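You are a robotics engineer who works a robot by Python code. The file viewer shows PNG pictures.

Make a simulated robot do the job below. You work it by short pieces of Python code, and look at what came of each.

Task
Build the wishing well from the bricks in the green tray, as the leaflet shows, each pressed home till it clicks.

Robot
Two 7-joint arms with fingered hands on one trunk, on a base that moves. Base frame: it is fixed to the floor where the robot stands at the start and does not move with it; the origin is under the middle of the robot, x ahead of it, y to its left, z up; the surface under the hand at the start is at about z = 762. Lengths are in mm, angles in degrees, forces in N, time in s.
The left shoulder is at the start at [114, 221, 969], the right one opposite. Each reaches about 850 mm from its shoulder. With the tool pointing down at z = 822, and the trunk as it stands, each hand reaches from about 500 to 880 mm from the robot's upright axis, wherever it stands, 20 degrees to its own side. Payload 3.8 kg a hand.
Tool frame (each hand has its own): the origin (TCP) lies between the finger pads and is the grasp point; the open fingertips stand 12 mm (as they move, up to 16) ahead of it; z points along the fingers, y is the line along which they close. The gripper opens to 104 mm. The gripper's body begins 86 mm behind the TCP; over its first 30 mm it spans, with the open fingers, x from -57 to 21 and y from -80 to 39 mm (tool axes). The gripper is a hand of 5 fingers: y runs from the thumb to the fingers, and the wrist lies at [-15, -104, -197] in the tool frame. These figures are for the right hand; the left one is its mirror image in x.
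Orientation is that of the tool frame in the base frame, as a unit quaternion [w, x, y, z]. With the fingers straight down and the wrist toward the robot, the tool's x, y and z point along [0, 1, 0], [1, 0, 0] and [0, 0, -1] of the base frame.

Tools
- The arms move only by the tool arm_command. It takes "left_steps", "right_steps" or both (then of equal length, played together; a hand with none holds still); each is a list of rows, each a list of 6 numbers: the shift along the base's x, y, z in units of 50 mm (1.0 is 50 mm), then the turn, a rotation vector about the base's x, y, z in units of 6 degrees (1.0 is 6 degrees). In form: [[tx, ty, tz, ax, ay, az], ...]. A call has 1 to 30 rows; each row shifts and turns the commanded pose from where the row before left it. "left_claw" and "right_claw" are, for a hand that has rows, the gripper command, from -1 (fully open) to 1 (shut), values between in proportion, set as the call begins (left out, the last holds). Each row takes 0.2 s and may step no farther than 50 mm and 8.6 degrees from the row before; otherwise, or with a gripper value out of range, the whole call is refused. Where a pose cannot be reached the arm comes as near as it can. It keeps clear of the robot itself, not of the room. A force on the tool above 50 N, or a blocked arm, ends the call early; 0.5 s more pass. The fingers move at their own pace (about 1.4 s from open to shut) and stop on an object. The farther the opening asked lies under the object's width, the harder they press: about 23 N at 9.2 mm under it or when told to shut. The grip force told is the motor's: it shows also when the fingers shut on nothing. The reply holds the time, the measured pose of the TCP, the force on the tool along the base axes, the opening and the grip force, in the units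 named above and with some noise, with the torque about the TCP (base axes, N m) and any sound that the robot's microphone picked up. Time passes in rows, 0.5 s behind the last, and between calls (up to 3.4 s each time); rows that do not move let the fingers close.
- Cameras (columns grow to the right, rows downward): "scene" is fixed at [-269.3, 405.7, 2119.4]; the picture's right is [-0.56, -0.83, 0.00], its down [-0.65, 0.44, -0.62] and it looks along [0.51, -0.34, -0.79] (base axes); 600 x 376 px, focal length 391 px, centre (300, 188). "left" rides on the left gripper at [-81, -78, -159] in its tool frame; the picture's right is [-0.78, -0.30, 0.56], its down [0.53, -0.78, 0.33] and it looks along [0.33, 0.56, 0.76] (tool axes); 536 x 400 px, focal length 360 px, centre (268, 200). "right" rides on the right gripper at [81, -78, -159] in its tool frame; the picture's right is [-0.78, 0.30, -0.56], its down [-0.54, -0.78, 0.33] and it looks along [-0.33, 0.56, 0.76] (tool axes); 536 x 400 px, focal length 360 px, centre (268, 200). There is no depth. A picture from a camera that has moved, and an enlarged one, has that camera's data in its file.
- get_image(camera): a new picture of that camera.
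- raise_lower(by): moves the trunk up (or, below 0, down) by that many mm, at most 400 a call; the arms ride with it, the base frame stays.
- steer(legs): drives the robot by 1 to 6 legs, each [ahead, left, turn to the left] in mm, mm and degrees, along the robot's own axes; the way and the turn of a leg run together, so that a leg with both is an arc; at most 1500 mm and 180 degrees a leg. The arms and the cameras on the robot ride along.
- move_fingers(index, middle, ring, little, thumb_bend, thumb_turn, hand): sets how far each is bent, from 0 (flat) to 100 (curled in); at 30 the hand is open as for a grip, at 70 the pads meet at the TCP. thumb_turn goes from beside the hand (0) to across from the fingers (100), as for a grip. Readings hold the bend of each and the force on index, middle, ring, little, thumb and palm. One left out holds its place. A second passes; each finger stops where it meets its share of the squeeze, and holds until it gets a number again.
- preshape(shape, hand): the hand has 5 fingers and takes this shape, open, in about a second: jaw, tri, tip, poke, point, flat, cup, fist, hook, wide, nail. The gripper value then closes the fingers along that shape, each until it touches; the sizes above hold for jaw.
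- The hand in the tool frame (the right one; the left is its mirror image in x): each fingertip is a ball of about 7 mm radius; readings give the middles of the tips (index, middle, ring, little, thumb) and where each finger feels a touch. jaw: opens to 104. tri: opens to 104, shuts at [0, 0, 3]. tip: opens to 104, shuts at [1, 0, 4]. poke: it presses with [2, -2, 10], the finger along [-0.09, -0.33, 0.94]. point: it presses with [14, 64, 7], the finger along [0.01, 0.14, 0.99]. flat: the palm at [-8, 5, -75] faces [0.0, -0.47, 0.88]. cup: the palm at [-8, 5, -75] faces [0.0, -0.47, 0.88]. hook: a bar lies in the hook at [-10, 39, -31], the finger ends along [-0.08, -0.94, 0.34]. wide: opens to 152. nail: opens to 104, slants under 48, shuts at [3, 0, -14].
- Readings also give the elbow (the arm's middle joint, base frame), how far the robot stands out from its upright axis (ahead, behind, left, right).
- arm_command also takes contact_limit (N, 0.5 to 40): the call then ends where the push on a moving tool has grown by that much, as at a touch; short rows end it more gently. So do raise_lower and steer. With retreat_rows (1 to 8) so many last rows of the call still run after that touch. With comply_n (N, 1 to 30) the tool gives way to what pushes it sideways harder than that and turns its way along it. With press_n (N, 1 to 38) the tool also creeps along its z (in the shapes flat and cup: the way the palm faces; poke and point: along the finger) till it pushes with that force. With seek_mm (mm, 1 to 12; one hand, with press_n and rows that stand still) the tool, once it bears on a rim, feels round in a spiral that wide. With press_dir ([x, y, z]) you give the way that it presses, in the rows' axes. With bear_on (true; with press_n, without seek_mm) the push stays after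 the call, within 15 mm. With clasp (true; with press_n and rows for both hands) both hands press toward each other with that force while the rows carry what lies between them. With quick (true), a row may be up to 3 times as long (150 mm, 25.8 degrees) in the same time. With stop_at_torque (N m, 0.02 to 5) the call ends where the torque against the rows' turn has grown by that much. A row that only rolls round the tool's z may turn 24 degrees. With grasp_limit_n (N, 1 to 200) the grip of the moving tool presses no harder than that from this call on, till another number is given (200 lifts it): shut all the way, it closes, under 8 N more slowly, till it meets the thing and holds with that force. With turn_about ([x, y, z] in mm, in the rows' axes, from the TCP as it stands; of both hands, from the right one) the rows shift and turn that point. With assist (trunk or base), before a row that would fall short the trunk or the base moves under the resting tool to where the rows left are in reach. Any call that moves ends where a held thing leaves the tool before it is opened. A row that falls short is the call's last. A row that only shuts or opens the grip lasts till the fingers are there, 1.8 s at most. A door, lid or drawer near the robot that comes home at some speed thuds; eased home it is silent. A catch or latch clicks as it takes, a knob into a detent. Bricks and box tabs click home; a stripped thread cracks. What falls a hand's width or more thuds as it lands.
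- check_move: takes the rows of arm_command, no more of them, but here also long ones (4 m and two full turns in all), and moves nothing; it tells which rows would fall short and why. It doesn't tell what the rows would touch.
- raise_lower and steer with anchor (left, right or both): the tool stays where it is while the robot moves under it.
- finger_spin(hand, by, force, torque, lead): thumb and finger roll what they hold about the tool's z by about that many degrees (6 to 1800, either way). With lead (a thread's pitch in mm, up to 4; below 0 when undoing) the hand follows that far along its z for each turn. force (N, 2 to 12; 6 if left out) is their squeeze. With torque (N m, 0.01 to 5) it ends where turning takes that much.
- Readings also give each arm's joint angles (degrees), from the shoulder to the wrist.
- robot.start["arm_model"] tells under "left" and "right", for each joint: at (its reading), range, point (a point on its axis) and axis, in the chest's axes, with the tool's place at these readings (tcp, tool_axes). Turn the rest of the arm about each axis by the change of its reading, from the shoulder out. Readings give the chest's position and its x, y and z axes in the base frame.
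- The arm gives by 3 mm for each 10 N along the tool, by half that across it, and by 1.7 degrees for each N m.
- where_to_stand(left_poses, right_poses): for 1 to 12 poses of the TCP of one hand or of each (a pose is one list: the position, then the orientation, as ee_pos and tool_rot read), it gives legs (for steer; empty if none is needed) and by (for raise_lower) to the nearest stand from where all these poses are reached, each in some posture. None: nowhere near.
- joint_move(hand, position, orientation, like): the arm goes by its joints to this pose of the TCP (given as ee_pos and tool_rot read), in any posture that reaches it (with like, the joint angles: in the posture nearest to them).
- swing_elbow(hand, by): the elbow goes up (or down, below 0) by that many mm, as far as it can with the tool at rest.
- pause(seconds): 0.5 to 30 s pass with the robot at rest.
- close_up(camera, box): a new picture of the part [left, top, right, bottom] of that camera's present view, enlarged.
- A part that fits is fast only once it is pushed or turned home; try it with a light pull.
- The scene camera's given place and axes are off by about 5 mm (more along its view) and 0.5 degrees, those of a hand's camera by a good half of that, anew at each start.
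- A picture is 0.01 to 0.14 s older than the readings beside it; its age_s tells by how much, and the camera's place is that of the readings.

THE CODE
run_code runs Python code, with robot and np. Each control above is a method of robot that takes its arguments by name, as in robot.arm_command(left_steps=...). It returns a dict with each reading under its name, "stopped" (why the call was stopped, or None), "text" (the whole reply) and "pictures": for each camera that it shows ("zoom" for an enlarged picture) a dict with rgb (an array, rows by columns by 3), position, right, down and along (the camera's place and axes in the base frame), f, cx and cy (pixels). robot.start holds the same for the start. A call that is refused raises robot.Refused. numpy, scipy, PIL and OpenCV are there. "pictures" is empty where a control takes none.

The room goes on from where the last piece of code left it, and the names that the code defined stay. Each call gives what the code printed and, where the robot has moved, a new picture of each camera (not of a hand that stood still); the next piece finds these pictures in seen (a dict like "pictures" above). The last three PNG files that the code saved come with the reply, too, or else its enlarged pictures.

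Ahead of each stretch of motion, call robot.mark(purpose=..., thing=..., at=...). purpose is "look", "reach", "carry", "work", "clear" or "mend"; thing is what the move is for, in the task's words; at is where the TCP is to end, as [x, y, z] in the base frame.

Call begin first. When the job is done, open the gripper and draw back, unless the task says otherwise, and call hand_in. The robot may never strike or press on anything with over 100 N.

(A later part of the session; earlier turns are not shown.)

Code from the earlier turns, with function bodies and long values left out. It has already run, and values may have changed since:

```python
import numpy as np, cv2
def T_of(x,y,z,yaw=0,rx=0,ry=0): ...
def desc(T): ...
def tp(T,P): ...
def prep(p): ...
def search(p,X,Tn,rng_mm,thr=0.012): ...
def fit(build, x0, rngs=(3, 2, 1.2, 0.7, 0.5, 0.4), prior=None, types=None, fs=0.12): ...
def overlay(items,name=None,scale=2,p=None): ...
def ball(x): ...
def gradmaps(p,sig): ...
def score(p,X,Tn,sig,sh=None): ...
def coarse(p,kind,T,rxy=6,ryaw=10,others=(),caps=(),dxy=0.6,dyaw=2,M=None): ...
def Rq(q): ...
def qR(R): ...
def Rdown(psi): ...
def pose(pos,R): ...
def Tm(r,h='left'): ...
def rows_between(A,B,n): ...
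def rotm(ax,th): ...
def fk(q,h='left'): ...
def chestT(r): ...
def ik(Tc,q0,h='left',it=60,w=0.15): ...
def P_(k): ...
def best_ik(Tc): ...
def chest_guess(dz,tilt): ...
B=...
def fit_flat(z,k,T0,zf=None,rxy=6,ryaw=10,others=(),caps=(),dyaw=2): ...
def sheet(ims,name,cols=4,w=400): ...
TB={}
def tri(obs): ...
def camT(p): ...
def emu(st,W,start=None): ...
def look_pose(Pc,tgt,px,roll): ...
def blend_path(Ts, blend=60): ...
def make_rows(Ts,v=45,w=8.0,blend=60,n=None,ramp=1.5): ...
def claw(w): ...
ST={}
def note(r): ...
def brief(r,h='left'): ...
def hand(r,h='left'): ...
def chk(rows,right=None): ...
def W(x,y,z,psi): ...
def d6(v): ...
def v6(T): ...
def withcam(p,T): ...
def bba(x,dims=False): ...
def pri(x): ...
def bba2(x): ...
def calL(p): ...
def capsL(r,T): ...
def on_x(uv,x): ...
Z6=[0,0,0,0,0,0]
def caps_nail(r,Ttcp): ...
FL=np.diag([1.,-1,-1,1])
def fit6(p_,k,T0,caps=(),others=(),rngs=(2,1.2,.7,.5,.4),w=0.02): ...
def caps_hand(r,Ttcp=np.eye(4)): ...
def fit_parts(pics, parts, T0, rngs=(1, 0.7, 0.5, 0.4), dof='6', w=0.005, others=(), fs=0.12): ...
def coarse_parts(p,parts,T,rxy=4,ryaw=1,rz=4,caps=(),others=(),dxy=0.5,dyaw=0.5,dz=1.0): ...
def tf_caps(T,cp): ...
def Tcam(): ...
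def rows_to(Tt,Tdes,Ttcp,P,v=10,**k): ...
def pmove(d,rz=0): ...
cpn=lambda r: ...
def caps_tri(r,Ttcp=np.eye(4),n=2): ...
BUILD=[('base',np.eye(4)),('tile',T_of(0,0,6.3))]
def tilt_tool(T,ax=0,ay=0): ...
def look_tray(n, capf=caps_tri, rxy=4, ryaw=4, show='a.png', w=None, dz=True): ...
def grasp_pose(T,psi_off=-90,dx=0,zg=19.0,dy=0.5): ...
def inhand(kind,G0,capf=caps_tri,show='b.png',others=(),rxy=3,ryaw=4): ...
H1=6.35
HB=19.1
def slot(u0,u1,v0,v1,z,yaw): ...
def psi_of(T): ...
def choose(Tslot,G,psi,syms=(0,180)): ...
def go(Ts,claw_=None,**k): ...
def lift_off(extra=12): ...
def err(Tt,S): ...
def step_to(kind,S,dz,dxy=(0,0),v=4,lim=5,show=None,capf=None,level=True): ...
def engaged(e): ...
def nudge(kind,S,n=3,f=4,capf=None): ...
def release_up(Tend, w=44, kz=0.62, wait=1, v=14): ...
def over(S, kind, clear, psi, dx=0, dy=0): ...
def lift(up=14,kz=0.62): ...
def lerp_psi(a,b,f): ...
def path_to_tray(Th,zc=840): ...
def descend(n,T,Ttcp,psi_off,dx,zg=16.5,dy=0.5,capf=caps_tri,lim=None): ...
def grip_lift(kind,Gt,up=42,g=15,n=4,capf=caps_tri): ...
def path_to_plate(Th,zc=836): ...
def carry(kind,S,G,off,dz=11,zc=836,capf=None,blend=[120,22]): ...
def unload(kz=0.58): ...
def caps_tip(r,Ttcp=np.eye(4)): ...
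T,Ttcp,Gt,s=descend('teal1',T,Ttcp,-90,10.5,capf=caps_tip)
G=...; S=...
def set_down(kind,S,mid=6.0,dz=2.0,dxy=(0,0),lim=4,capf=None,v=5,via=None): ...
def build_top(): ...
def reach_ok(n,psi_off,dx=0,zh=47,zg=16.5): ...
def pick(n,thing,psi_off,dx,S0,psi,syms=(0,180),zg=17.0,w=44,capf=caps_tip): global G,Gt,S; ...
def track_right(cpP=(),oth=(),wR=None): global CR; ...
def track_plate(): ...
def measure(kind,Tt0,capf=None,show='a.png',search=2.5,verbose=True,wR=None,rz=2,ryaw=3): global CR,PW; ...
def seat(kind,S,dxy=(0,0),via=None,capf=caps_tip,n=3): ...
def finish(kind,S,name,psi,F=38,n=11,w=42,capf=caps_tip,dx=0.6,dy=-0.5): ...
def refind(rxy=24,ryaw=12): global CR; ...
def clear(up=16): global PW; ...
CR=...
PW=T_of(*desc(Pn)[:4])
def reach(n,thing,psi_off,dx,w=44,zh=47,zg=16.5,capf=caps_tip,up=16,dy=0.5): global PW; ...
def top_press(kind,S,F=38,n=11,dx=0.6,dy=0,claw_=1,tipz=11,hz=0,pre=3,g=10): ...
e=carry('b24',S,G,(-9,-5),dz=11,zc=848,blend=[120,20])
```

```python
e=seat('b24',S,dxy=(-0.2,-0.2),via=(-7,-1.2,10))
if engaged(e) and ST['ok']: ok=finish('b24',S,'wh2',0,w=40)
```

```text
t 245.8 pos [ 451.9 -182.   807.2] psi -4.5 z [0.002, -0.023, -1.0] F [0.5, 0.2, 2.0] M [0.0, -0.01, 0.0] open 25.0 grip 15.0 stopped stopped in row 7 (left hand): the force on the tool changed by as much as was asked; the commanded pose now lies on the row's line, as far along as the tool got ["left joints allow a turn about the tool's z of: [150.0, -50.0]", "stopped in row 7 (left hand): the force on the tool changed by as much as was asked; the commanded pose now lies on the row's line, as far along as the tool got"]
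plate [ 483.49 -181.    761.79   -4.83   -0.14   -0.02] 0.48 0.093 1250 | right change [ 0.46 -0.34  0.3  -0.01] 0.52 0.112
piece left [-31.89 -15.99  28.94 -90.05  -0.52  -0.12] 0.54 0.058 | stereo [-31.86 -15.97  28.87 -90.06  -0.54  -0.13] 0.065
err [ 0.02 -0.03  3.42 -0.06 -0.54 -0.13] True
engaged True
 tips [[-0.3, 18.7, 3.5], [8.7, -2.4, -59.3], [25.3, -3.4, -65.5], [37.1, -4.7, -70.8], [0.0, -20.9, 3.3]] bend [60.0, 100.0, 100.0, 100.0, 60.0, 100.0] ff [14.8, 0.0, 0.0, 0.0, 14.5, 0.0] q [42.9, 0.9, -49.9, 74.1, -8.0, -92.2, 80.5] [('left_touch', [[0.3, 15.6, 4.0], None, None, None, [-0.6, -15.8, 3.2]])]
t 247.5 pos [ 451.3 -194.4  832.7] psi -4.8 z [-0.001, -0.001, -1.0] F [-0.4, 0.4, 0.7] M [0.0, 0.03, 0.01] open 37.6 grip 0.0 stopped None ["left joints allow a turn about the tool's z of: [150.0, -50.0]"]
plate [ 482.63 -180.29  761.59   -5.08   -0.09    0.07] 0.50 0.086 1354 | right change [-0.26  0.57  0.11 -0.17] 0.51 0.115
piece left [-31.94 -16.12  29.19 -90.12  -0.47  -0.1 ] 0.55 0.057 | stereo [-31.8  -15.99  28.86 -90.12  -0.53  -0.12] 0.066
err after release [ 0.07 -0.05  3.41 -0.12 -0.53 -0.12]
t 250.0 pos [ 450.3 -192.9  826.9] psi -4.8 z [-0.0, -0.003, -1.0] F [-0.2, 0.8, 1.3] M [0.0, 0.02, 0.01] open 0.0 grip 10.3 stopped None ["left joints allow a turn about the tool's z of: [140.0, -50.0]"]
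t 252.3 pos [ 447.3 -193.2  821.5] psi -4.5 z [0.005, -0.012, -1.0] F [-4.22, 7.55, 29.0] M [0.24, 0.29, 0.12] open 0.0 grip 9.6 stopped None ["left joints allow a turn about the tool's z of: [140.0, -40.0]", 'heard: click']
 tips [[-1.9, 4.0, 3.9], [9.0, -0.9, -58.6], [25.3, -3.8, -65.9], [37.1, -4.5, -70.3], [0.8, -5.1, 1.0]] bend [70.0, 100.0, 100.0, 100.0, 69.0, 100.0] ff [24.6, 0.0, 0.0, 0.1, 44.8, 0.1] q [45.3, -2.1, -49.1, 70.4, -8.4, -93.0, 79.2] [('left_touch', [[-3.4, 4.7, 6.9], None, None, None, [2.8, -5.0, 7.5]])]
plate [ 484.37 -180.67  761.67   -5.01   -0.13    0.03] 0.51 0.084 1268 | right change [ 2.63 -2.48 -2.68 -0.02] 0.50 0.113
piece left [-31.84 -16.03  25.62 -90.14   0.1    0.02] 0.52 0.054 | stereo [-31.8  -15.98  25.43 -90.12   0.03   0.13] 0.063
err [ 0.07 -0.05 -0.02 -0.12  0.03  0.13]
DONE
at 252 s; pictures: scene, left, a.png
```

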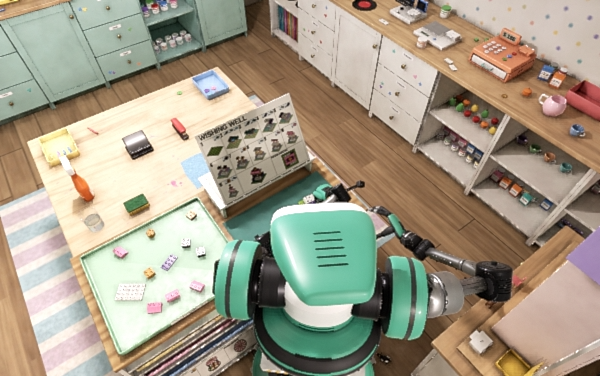

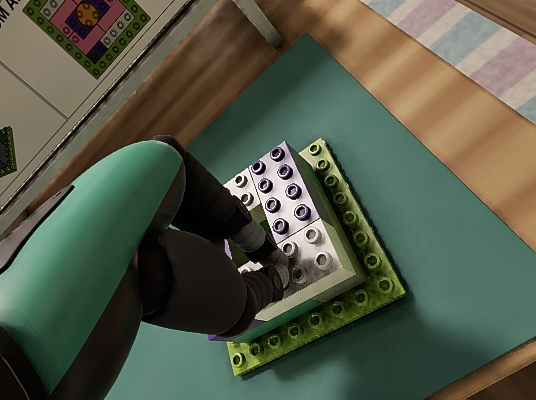

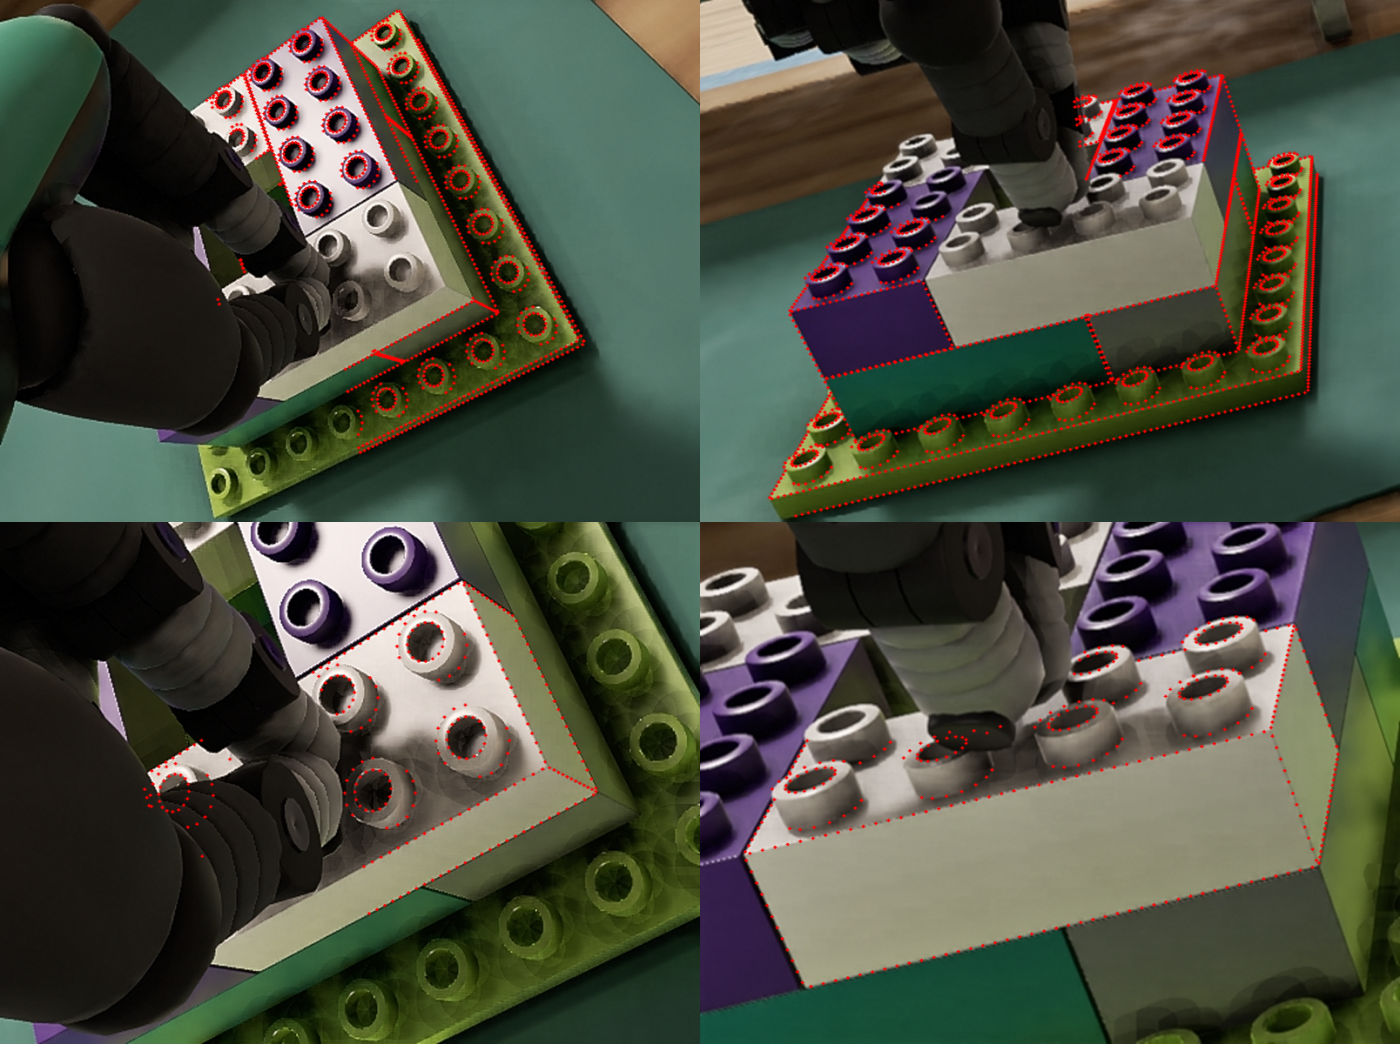

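```python
for n,o in(('br2',-90),('br1',-90),('or1',-90),('or2',-90),('or1',0),('or2',0),('round',-90),('round',0)): reach_ok(n,o)
ok=pick('br2','brown 2x2 brick',-90,0,slot(5,6,3,4,H1+2*HB,0),-95,syms=(0,90,180,270),zg=17)
```

```text
br2 psi -106 17 every row is in reach
br1 psi -115 18 every row is in reach
or1 psi -80 19 every row is in reach
or2 psi -70 16 every row is in reach
or1 psi 10 19 every row is in reach
or2 psi 20 16 every row is in reach
round psi -54 19 every row is in reach
round psi 36 19 every row is in reach
t 253.3 pos [ 446.1 -185.8  841.9] psi -4.6 z [-0.0, -0.003, -1.0] F [-0.9, -0.5, -0.6] M [-0.01, -0.02, 0.0] open 0.0 grip 10.0 stopped None ["left joints allow a turn about the tool's z of: [150.0, -50.0]"]
 tips [[-2.4, 2.9, 4.4], [9.0, -0.9, -58.6], [25.3, -3.8, -65.9], [37.1, -4.5, -70.3], [0.7, -6.7, 2.4]] bend [70.0, 100.0, 100.0, 100.0, 71.0, 100.0] ff [0.1, 0.0, 0.0, 0.1, 0.1, 0.0] q [44.9, -0.7, -48.3, 76.4, -8.2, -97.6, 77.3] []
plate now [ 484.37 -181.6   761.33   -5.01    0.04    0.01] 0.494
t 257.0 pos [556.4 324.  810.8] psi -105.5 z [0.0, 0.002, -1.0] F [0.5, 0.7, 1.0] M [0.03, 0.03, 0.0] open 41.9 grip 0.1 stopped None ["left joints allow a turn about the tool's z of: [120.0, -90.0]"]
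plate now [ 483.36 -181.3   762.57   -5.02   -0.02   -0.07] 0.513
br2 [558.34 325.12 764.74 -15.66] moved [ 0.59 -1.02 -1.16 -0.05] score 0.579 0.053 250 in tool [ 0.96 -2.31 45.92]
t 258.1 pos [557.8 326.7 783.5] psi -106.0 z [-0.007, -0.005, -1.0] F [-0.6, 0.5, -0.3] M [-0.01, 0.01, 0.0] open 41.9 grip 0.0 stopped None ["left joints allow a turn about the tool's z of: [120.0, -80.0]"]
br2 [557.85 325.02 764.02 -15.65] moved [-0.49 -0.1  -0.72  0.01] score 0.592 0.057 265 in tool [-0.18  0.45 19.06]
unexpected before closing
at 258 s; pictures: scene, left, a.png
```

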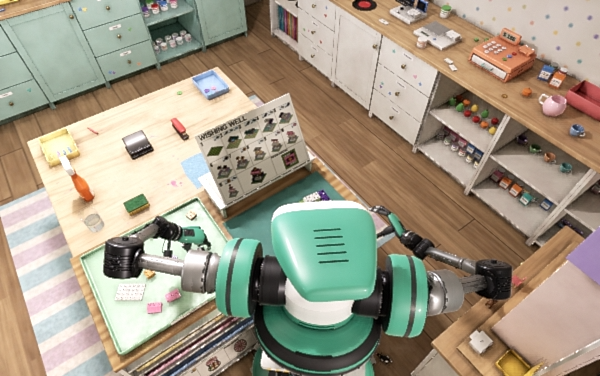

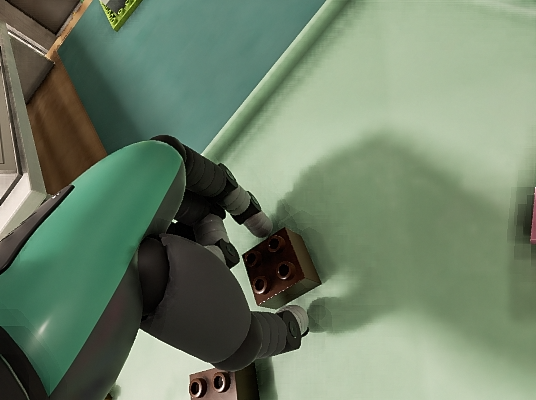

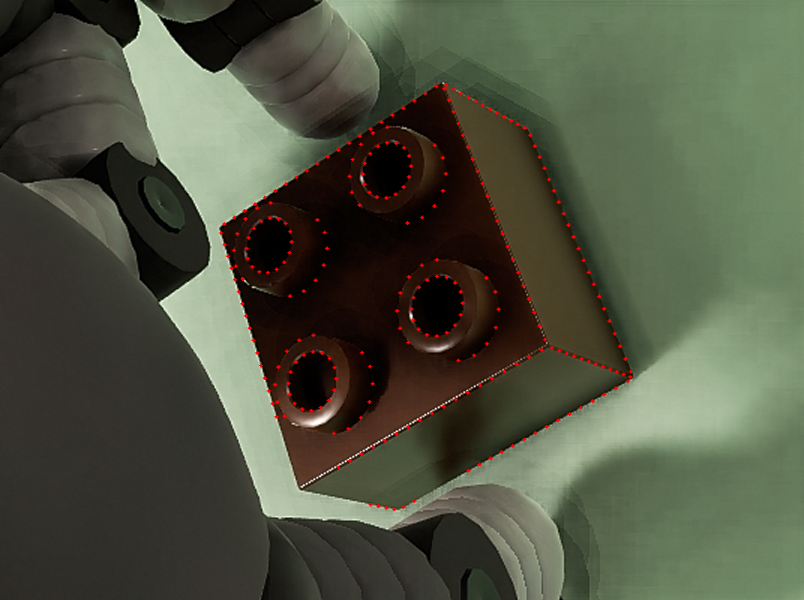

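```python
def grip_lift(kind,Gt,up=42,g=15,n=4,capf=caps_tip,zg=None):
    dz=0
    if zg is not None and abs(Gt[2,3]-zg)>0.8: dz=zg-Gt[2,3]
    r=note(robot.arm_command(left_steps=[[0,0,dz/50,0,0,0]]+[Z6]*(n-1),left_claw=1,grasp_limit_n=g)); brief(r)
    for i in range(2):
        if r['left_grip_force']<0.6*g: r=note(robot.arm_command(left_steps=[Z6]*2)); brief(r)
    hand(r)
    robot.mark(purpose='carry',thing=ST['thing'],at=ST['dest'])
    r=note(robot.arm_command(left_steps=[[0,0,f*up/50,0,0,0] for f in(.2,.4,.4)])); brief(r); hand(r)
    return inhand(kind,T_of(0,-1,dz)@Gt,capf=capf,rxy=6)
def pick(n,thing,psi_off,dx,S0,psi,syms=(0,180),zg=16.6,w=44,capf=caps_tip):
    global G,S,Gt
    kind=B[n][0]
    o=reach(n,thing,psi_off,dx,w=w,zg=zg,capf=capf)
    if o is None: return False
    T,Ttcp,s=o
    if s<0.4 or np.linalg.norm(T[:3,3]-TB[n][:3,3])>6: print('unexpected at hover'); return False
    T,Ttcp,Gt,s=descend(n,T,Ttcp,psi_off,dx,zg=zg,capf=capf)
    ST['dest']=[float(x) for x in tp(PW@S0,[0,0,zg+3.5])]
    if not(s>0.4 and abs(Gt[1,3])<3 and zg-2.5<Gt[2,3]<zg+3.2 and abs(ST['r']['left_ft_force'][2])<3): print('unexpected before closing'); return False
    G=grip_lift(kind,Gt,capf=capf,zg=zg if Gt[2,3]>zg else None)
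    S=choose(S0,G,psi,syms); Tp=PW@S@np.linalg.inv(G); print('place at',Tp[:3,3],psi_of(Tp),Tp[:3,2]); return True
S0=slot(5,6,3,4,H1+2*HB,0)
G=grip_lift('b22',Gt,zg=16.8); S=choose(S0,G,-95,(0,90,180,270)); Tp=PW@S@np.linalg.inv(G); print('place at',Tp[:3,3],psi_of(Tp),Tp[:3,2])
```

```text
t 259.4 pos [558.8 326.3 780.3] psi -106.0 z [-0.005, -0.003, -1.0] F [-0.14, -0.31, 0.02] M [0.02, -0.02, 0.0] open 26.6 grip 14.7 stopped None ["left joints allow a turn about the tool's z of: [120.0, -80.0]"]
 tips [[-0.8, 18.2, 4.2], [7.0, -3.1, -50.2], [24.5, -7.4, -58.0], [35.6, -7.6, -64.9], [-0.3, -22.0, 2.4]] bend [61.0, 95.0, 97.0, 98.0, 58.0, 100.0] ff [14.4, 0.0, 0.1, 0.0, 14.6, 0.2] q [19.3, 95.9, -59.2, 89.6, 150.9, -46.9, -110.8] [('left_touch', [[-1.7, 14.3, 4.2], None, None, None, [0.4, -17.1, 2.3]])]
t 260.5 pos [558.5 325.7 822.6] psi -106.0 z [-0.005, -0.003, -1.0] F [0.4, 0.6, 0.2] M [-0.04, 0.03, 0.0] open 24.5 grip 14.6 stopped None ["left joints allow a turn about the tool's z of: [120.0, -90.0]"]
 tips [[-0.2, 17.9, 4.2], [8.7, -2.8, -59.5], [24.6, -6.3, -65.1], [37.4, -4.1, -70.9], [-0.3, -22.0, 2.4]] bend [61.0, 100.0, 100.0, 100.0, 59.0, 100.0] ff [14.2, 0.0, 0.0, 0.0, 14.2, 0.0] q [20.9, 102.2, -58.8, 94.6, 152.8, -48.4, -108.9] [('left_touch', [[0.2, 13.7, 3.7], None, None, None, [1.3, -16.9, 2.7]])]
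in hand [ -0.31   1.35 -15.67   0.41  -0.07  -0.19] score 0.636 0.045 233 [0.12 0.17 0.25 0.23 0.18 0.15]
place at [ 480.8  -214.44  822.79] -95.42825006031353 [-0.  0. -1.]
at 260 s; pictures: scene, left, b.png
```

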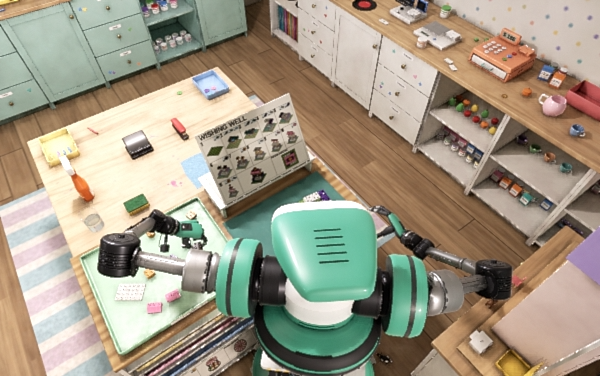

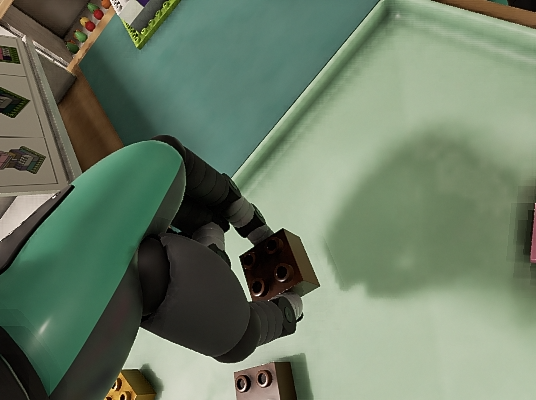

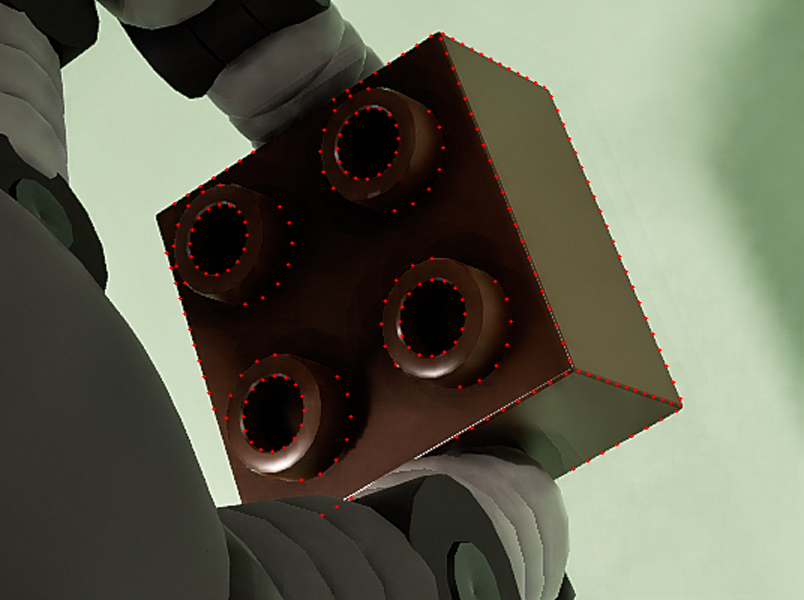

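```python
e=carry('b22',S,G,(0,0),dz=11,zc=852,blend=[120,16])
if e is not None and ST['ok']:
    CRW=PW@CR
    if np.hypot(e[0],e[1])<5 and e[2]>6: e=seat('b22',S)
```

```text
t 263.9 pos [ 481.7 -214.8  836.8] psi -95.6 z [-0.002, 0.006, -1.0] F [0.6, 0.2, -0.4] M [-0.01, -0.01, -0.02] open 24.5 grip 14.4 stopped None ["left joints allow a turn about the tool's z of: [40.0, -120.0]"]
plate [ 484.03 -180.81  762.48   -4.89   -0.08    0.11] 0.54 0.094 1260 | right change [ 0.18 -0.01  0.16  0.  ] 0.49 0.108
piece left [  0.28 -32.79  58.89  -0.11   0.76  -0.4 ] 0.63 0.053 | stereo [  0.33 -32.95  58.71  -0.15   0.56  -0.2 ] 0.072
err [ 0.33 -1.08 14.16 -0.15  0.56 -0.2 ] True
t 265.6 pos [ 481.1 -213.4  824.6] psi -95.5 z [0.002, -0.006, -1.0] F [0.3, -0.5, 1.5] M [-0.01, -0.01, 0.0] open 24.5 grip 15.1 stopped stopped in row 4 (left hand): the force on the tool changed by as much as was asked; the commanded pose now lies on the row's line, as far along as the tool got ["left joints allow a turn about the tool's z of: [40.0, -120.0]", "stopped in row 4 (left hand): the force on the tool changed by as much as was asked; the commanded pose now lies on the row's line, as far along as the tool got"]
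plate [ 483.94 -180.26  759.96   -4.92    0.12    0.16] 0.50 0.094 1206 | right change [ 0.13  0.03 -0.18  0.04] 0.52 0.108
piece left [ -0.11 -31.72  47.99  -0.06  -0.21  -0.15] 0.65 0.056 | stereo [ -0.05 -31.9   47.8    0.03  -0.39  -0.02] 0.07
err [-0.05 -0.03  3.25  0.03 -0.39 -0.02] True
engaged True
 tips [[-0.2, 17.9, 4.2], [8.7, -2.8, -59.5], [25.6, -4.4, -66.0], [37.4, -4.1, -70.9], [-0.3, -22.0, 2.4]] bend [61.0, 100.0, 100.0, 100.0, 59.0, 100.0] ff [15.0, 0.0, 0.0, 0.1, 14.7, 0.0] q [57.3, 16.5, -55.3, 64.1, 62.2, -56.0, -23.3] [('left_touch', [[-0.3, 13.3, 3.9], None, None, None, [0.0, -17.4, 2.4]])]
at 266 s; pictures: scene, left, a.png
```

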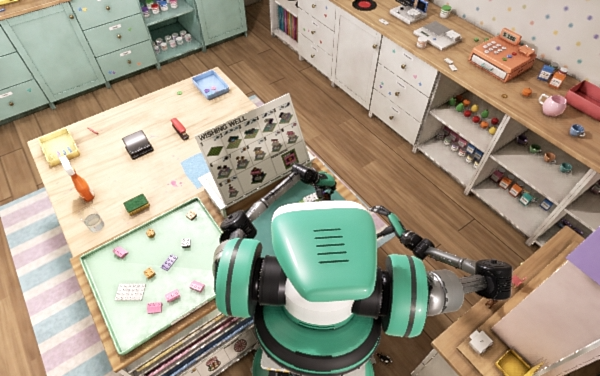

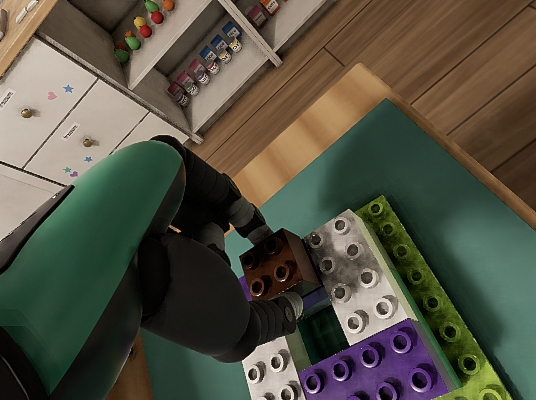

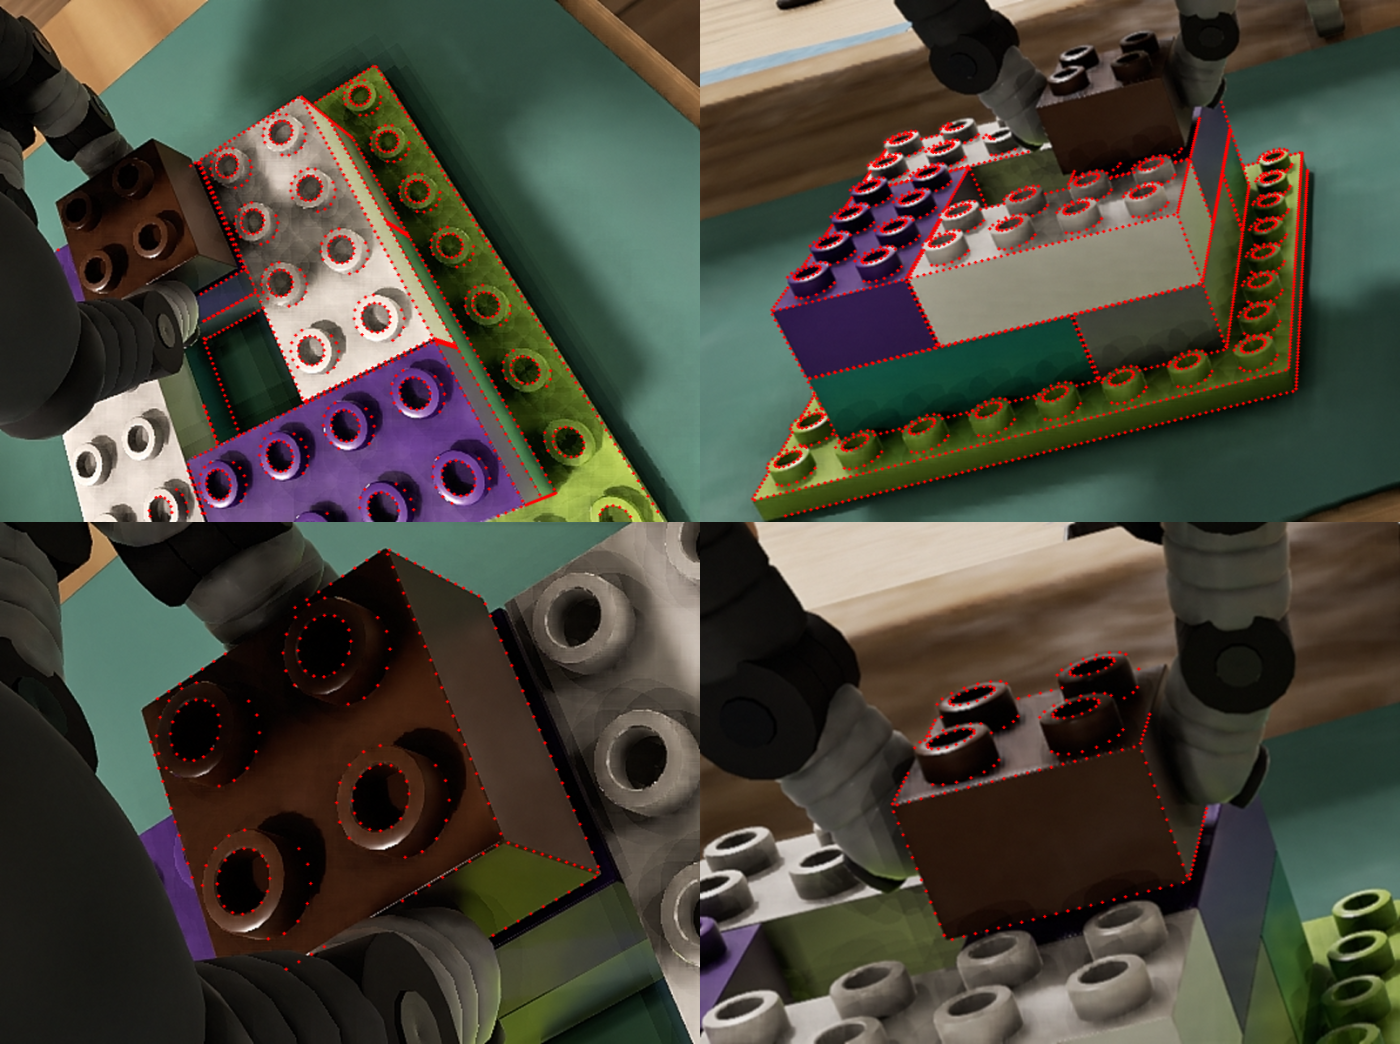

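```python
def grip_press(kind,S,name,F=28,n=8):
    r=note(robot.arm_command(left_steps=[Z6]*n,press_n=F,press_dir=[0,0,-1])); brief(r); hand(r)
    Tt,P,Ttcp=measure(kind,T_of(0,0,0.8)@S); e=err(Tt,S); print('err',e,'in hand',desc(FL@P@Tt))
    ok='click' in r['text'] and abs(e[2])<0.35
    if ok: BUILD.append((kind,S.copy())); del TB[name]
    print('DONE' if ok else 'NOT HOME'); return ok
ok=grip_press('b22',S,'br2')
```

```text
t 267.6 pos [ 482.  -213.7  806.4] psi -95.0 z [-0.001, -0.016, -1.0] F [-0.27, 1.62, 14.54] M [-0.01, 0.02, 0.02] open 25.1 grip 15.3 stopped None ["left joints allow a turn about the tool's z of: [30.0, -120.0]", 'heard: click']
 tips [[0.4, 16.7, 2.8], [8.7, -2.8, -59.5], [25.6, -4.4, -66.0], [37.4, -4.1, -70.9], [0.5, -20.8, 2.8]] bend [63.0, 100.0, 100.0, 100.0, 59.0, 100.0] ff [13.9, 0.0, 0.1, 0.0, 15.2, 0.0] q [56.2, 15.2, -55.2, 61.0, 62.3, -53.5, -25.2] [('left_touch', [[-0.2, 13.8, 3.6], None, None, None, [-0.2, -18.7, 2.1]])]
plate [ 483.78 -181.38  760.82   -5.03   -0.07    0.16] 0.49 0.091 1054 | right change [ 0.68 -0.61 -1.29 -0.01] 0.53 0.110
piece left [ -0.32 -31.26  45.39   0.25   0.47  -0.59] 0.60 0.051 | stereo [ -0.05 -31.92  44.55   0.19  -0.07  -0.1 ] 0.076
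err [-0.05 -0.05 -0.    0.19 -0.07 -0.1 ] in hand [-0.54  1.99 -0.83  0.18  0.68  0.05]
DONE
at 268 s; pictures: scene, left, a.png
```

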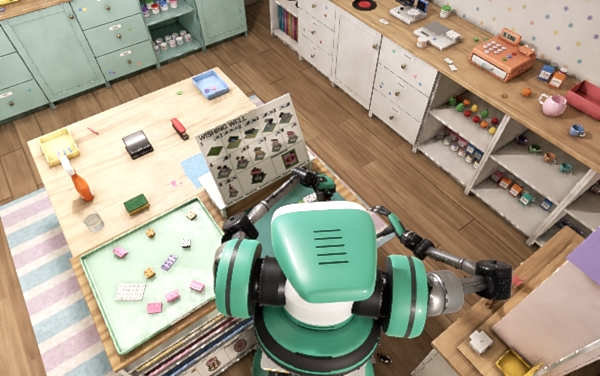

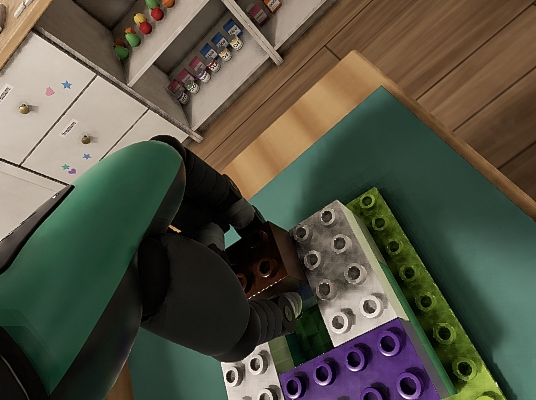

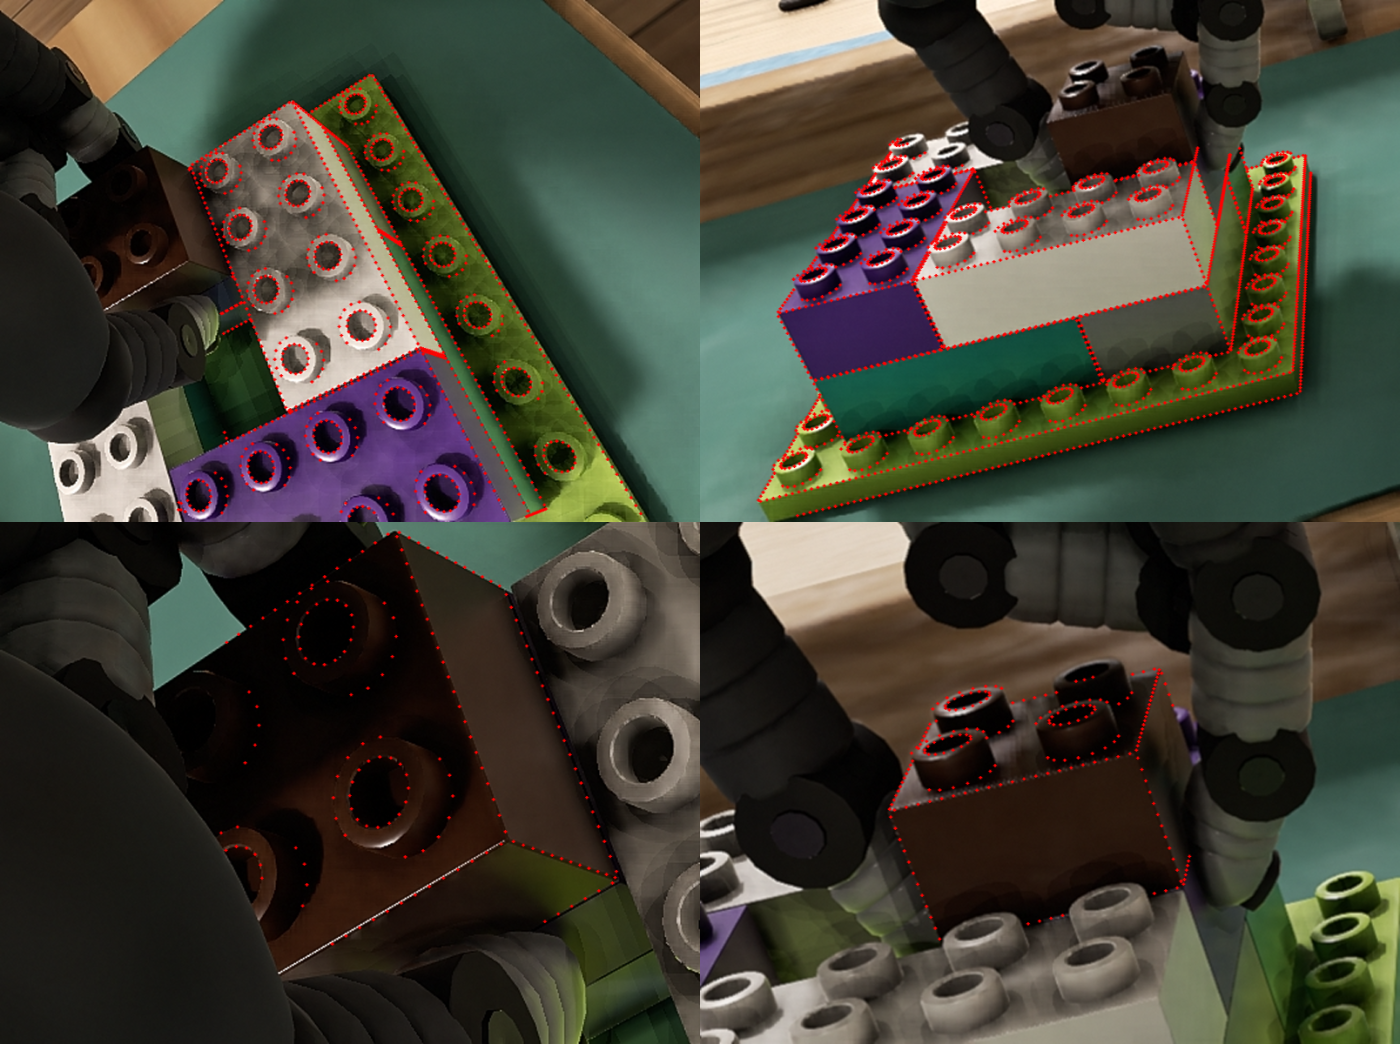

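```python
def let_go(w=40,up=30):
    global PW
    T=Tm(ST['r']); Te=W(T[0,3],T[1,3],max(T[2,3]+10,build_top()+12+10),psi_of(T))
    robot.mark(purpose='clear',thing=ST['thing'],at=[float(x) for x in Te[:3,3]])
    if ST['r']['left_ft_force'][2]>6: unload()
    r=release_up(Te,w=w,wait=1,v=16); hand(r)
    cp=tf_caps(np.linalg.inv(PW)@Tcam(),caps_tip(r)); E,s,inf,_=track_right(cp); Pn=CRW@np.linalg.inv(CR); print('plate now',desc(Pn),s); overlay(inf['items'],'a.png',1.5)
    good=s>0.33 and abs(Pn[2,3]-761.3)<2.2 and np.hypot(*desc(Pn)[4:])<1.2
    if good: PW=T_of(*desc(Pn)[:4])
    return good
print(let_go(w=38))
```

```text
t 268.2 pos [ 481.9 -212.8  807.8] psi -95.0 z [-0.004, -0.01, -1.0] F [0.4, -3.2, 3.7] M [-0.07, -0.04, 0.01] open 24.2 grip 14.8 stopped None ["left joints allow a turn about the tool's z of: [30.0, -120.0]"]
t 269.8 pos [ 482.1 -215.6  850.8] psi -95.4 z [0.0, 0.002, -1.0] F [-0.5, 0.8, -0.1] M [0.0, 0.0, -0.02] open 38.9 grip 0.0 stopped None ["left joints allow a turn about the tool's z of: [40.0, -120.0]"]
 tips [[-0.1, 25.4, 4.1], [8.6, -4.3, -46.2], [24.8, -8.2, -57.2], [37.2, -9.1, -62.2], [0.5, -27.2, 3.0]] bend [55.0, 93.0, 96.0, 96.0, 55.0, 100.0] ff [0.1, 0.0, 0.0, 0.0, 0.1, 0.0] q [59.0, 16.8, -54.3, 66.2, 61.8, -59.5, -21.3] []
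plate now [ 484.17 -180.59  762.19   -4.82   -0.      0.  ] 0.46
True
at 270 s; pictures: scene, left, a.png
```

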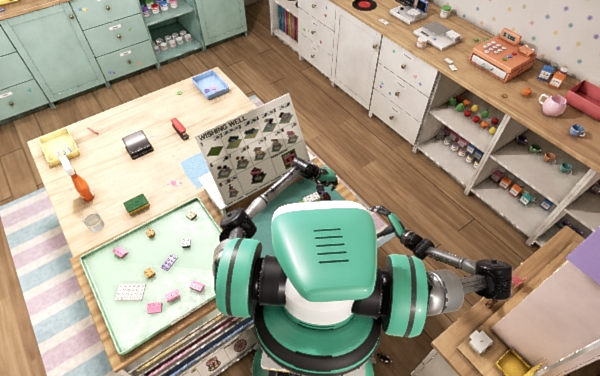

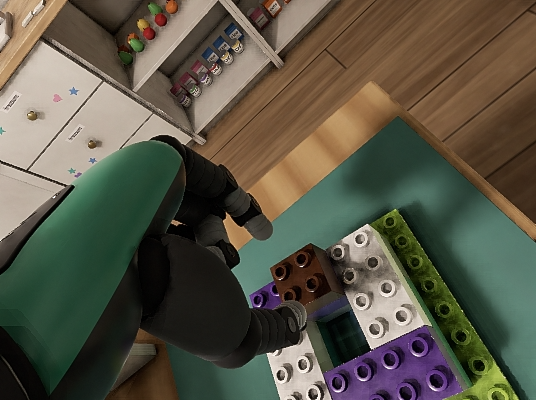

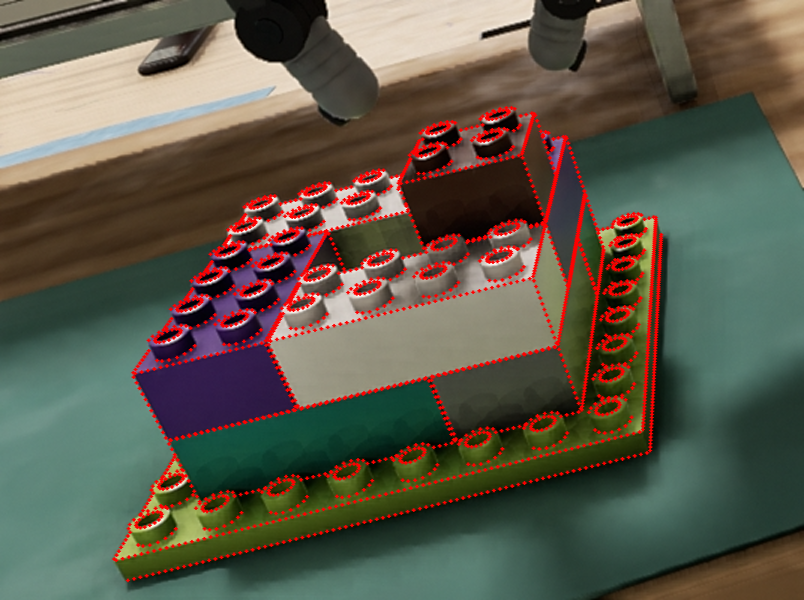

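```python
SY4=(0,90,180,270)
ok=pick('br1','brown 2x2 brick',-90,0,slot(1,2,3,4,H1+2*HB,0),-95,syms=SY4,zg=17,w=42)
if ok and abs(G[0,3])<3 and abs(G[2,3]-16.5)<3:
    e=carry('b22',S,G,(0,0),dz=11,zc=856,blend=[120,16])
    if ST['ok']: CRW=PW@CR
```

```text
t 273.3 pos [626.6 357.4 812. ] psi -114.8 z [0.002, 0.002, -1.0] F [0.2, 0.7, -0.1] M [0.02, 0.02, -0.02] open 42.2 grip 0.1 stopped None ["left joints allow a turn about the tool's z of: [90.0, -100.0]"]
plate now [ 484.09 -180.78  762.39   -4.86    0.     -0.06] 0.465
br1 [626.4  356.54 765.21 -25.48] moved [ 0.76 -1.06 -0.69 -0.27] score 0.582 0.056 258 in tool [ 0.69  1.52 46.86]
t 274.6 pos [626.4 355.7 782.2] psi -115.4 z [-0.002, -0.002, -1.0] F [-1.2, 0.5, -0.3] M [-0.03, 0.0, 0.0] open 42.2 grip 0.1 stopped None ["left joints allow a turn about the tool's z of: [80.0, -30.0]"]
br1 [625.36 356.97 764.16 -25.64] moved [-1.04  0.43 -1.04 -0.17] score 0.571 0.062 245 in tool [ 0.03 -1.11 16.54]
t 276.7 pos [626.2 355.5 782.1] psi -115.4 z [-0.005, -0.003, -1.0] F [-0.12, 0.18, 0.17] M [0.01, 0.0, 0.01] open 28.2 grip 15.1 stopped None ["left joints allow a turn about the tool's z of: [80.0, -30.0]"]
 tips [[0.5, 20.0, 5.1], [7.8, -3.8, -57.9], [24.4, -6.1, -64.4], [36.3, -7.2, -69.5], [-0.1, -20.8, 2.1]] bend [60.0, 100.0, 100.0, 100.0, 59.0, 100.0] ff [13.0, 0.1, 0.0, 0.0, 13.2, 0.0] q [15.4, 79.5, -36.9, 63.5, 131.3, -72.3, -113.4] [('left_touch', [[-0.4, 14.3, 3.2], None, None, None, [-0.5, -15.9, 3.2]])]
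t 277.7 pos [623.6 354.7 822.5] psi -115.4 z [-0.002, -0.002, -1.0] F [0.3, -0.5, 0.0] M [0.01, 0.05, 0.03] open 28.1 grip 14.6 stopped None ["left joints allow a turn about the tool's z of: [90.0, -100.0]"]
 tips [[0.5, 20.0, 5.1], [8.0, -2.5, -58.0], [24.7, -4.7, -65.7], [37.4, -4.9, -70.3], [-0.1, -20.8, 2.1]] bend [60.0, 100.0, 100.0, 100.0, 59.0, 100.0] ff [13.1, 0.0, 0.0, 0.0, 13.0, 0.0] q [12.4, 87.4, -35.9, 70.3, 137.1, -71.4, -111.7] [('left_touch', [[0.5, 15.1, 3.4], None, None, None, [-0.1, -16.7, 3.0]])]
in hand [ -0.05   0.2  -15.97   0.38   0.55   0.12] score 0.627 0.046 228 [0.13 0.18 0.26 0.23 0.19 0.16]
place at [ 486.8  -149.07  822.91] -95.23536074604017 [ 0.   -0.01 -1.  ]
t 281.0 pos [ 488.5 -148.2  836.3] psi -95.5 z [0.008, -0.01, -1.0] F [-0.9, -0.9, 0.1] M [0.02, -0.01, 0.0] open 28.1 grip 15.0 stopped None ["left joints allow a turn about the tool's z of: [60.0, -160.0]"]
plate [ 483.67 -180.15  762.62   -4.98    0.11    0.16] 0.51 0.103 1861 | right change [-0.05  0.02  0.05  0.04] 0.49 0.120
piece left [ 1.63 32.83 59.54 -1.25  0.12 -0.61] 0.61 0.049 | stereo [ 1.68 32.75 59.47 -1.2   0.08 -0.58] 0.069
err [ 1.68  0.88 14.92 -1.2   0.08 -0.58] True
at 281 s; pictures: scene, left, b.png, a.png
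```

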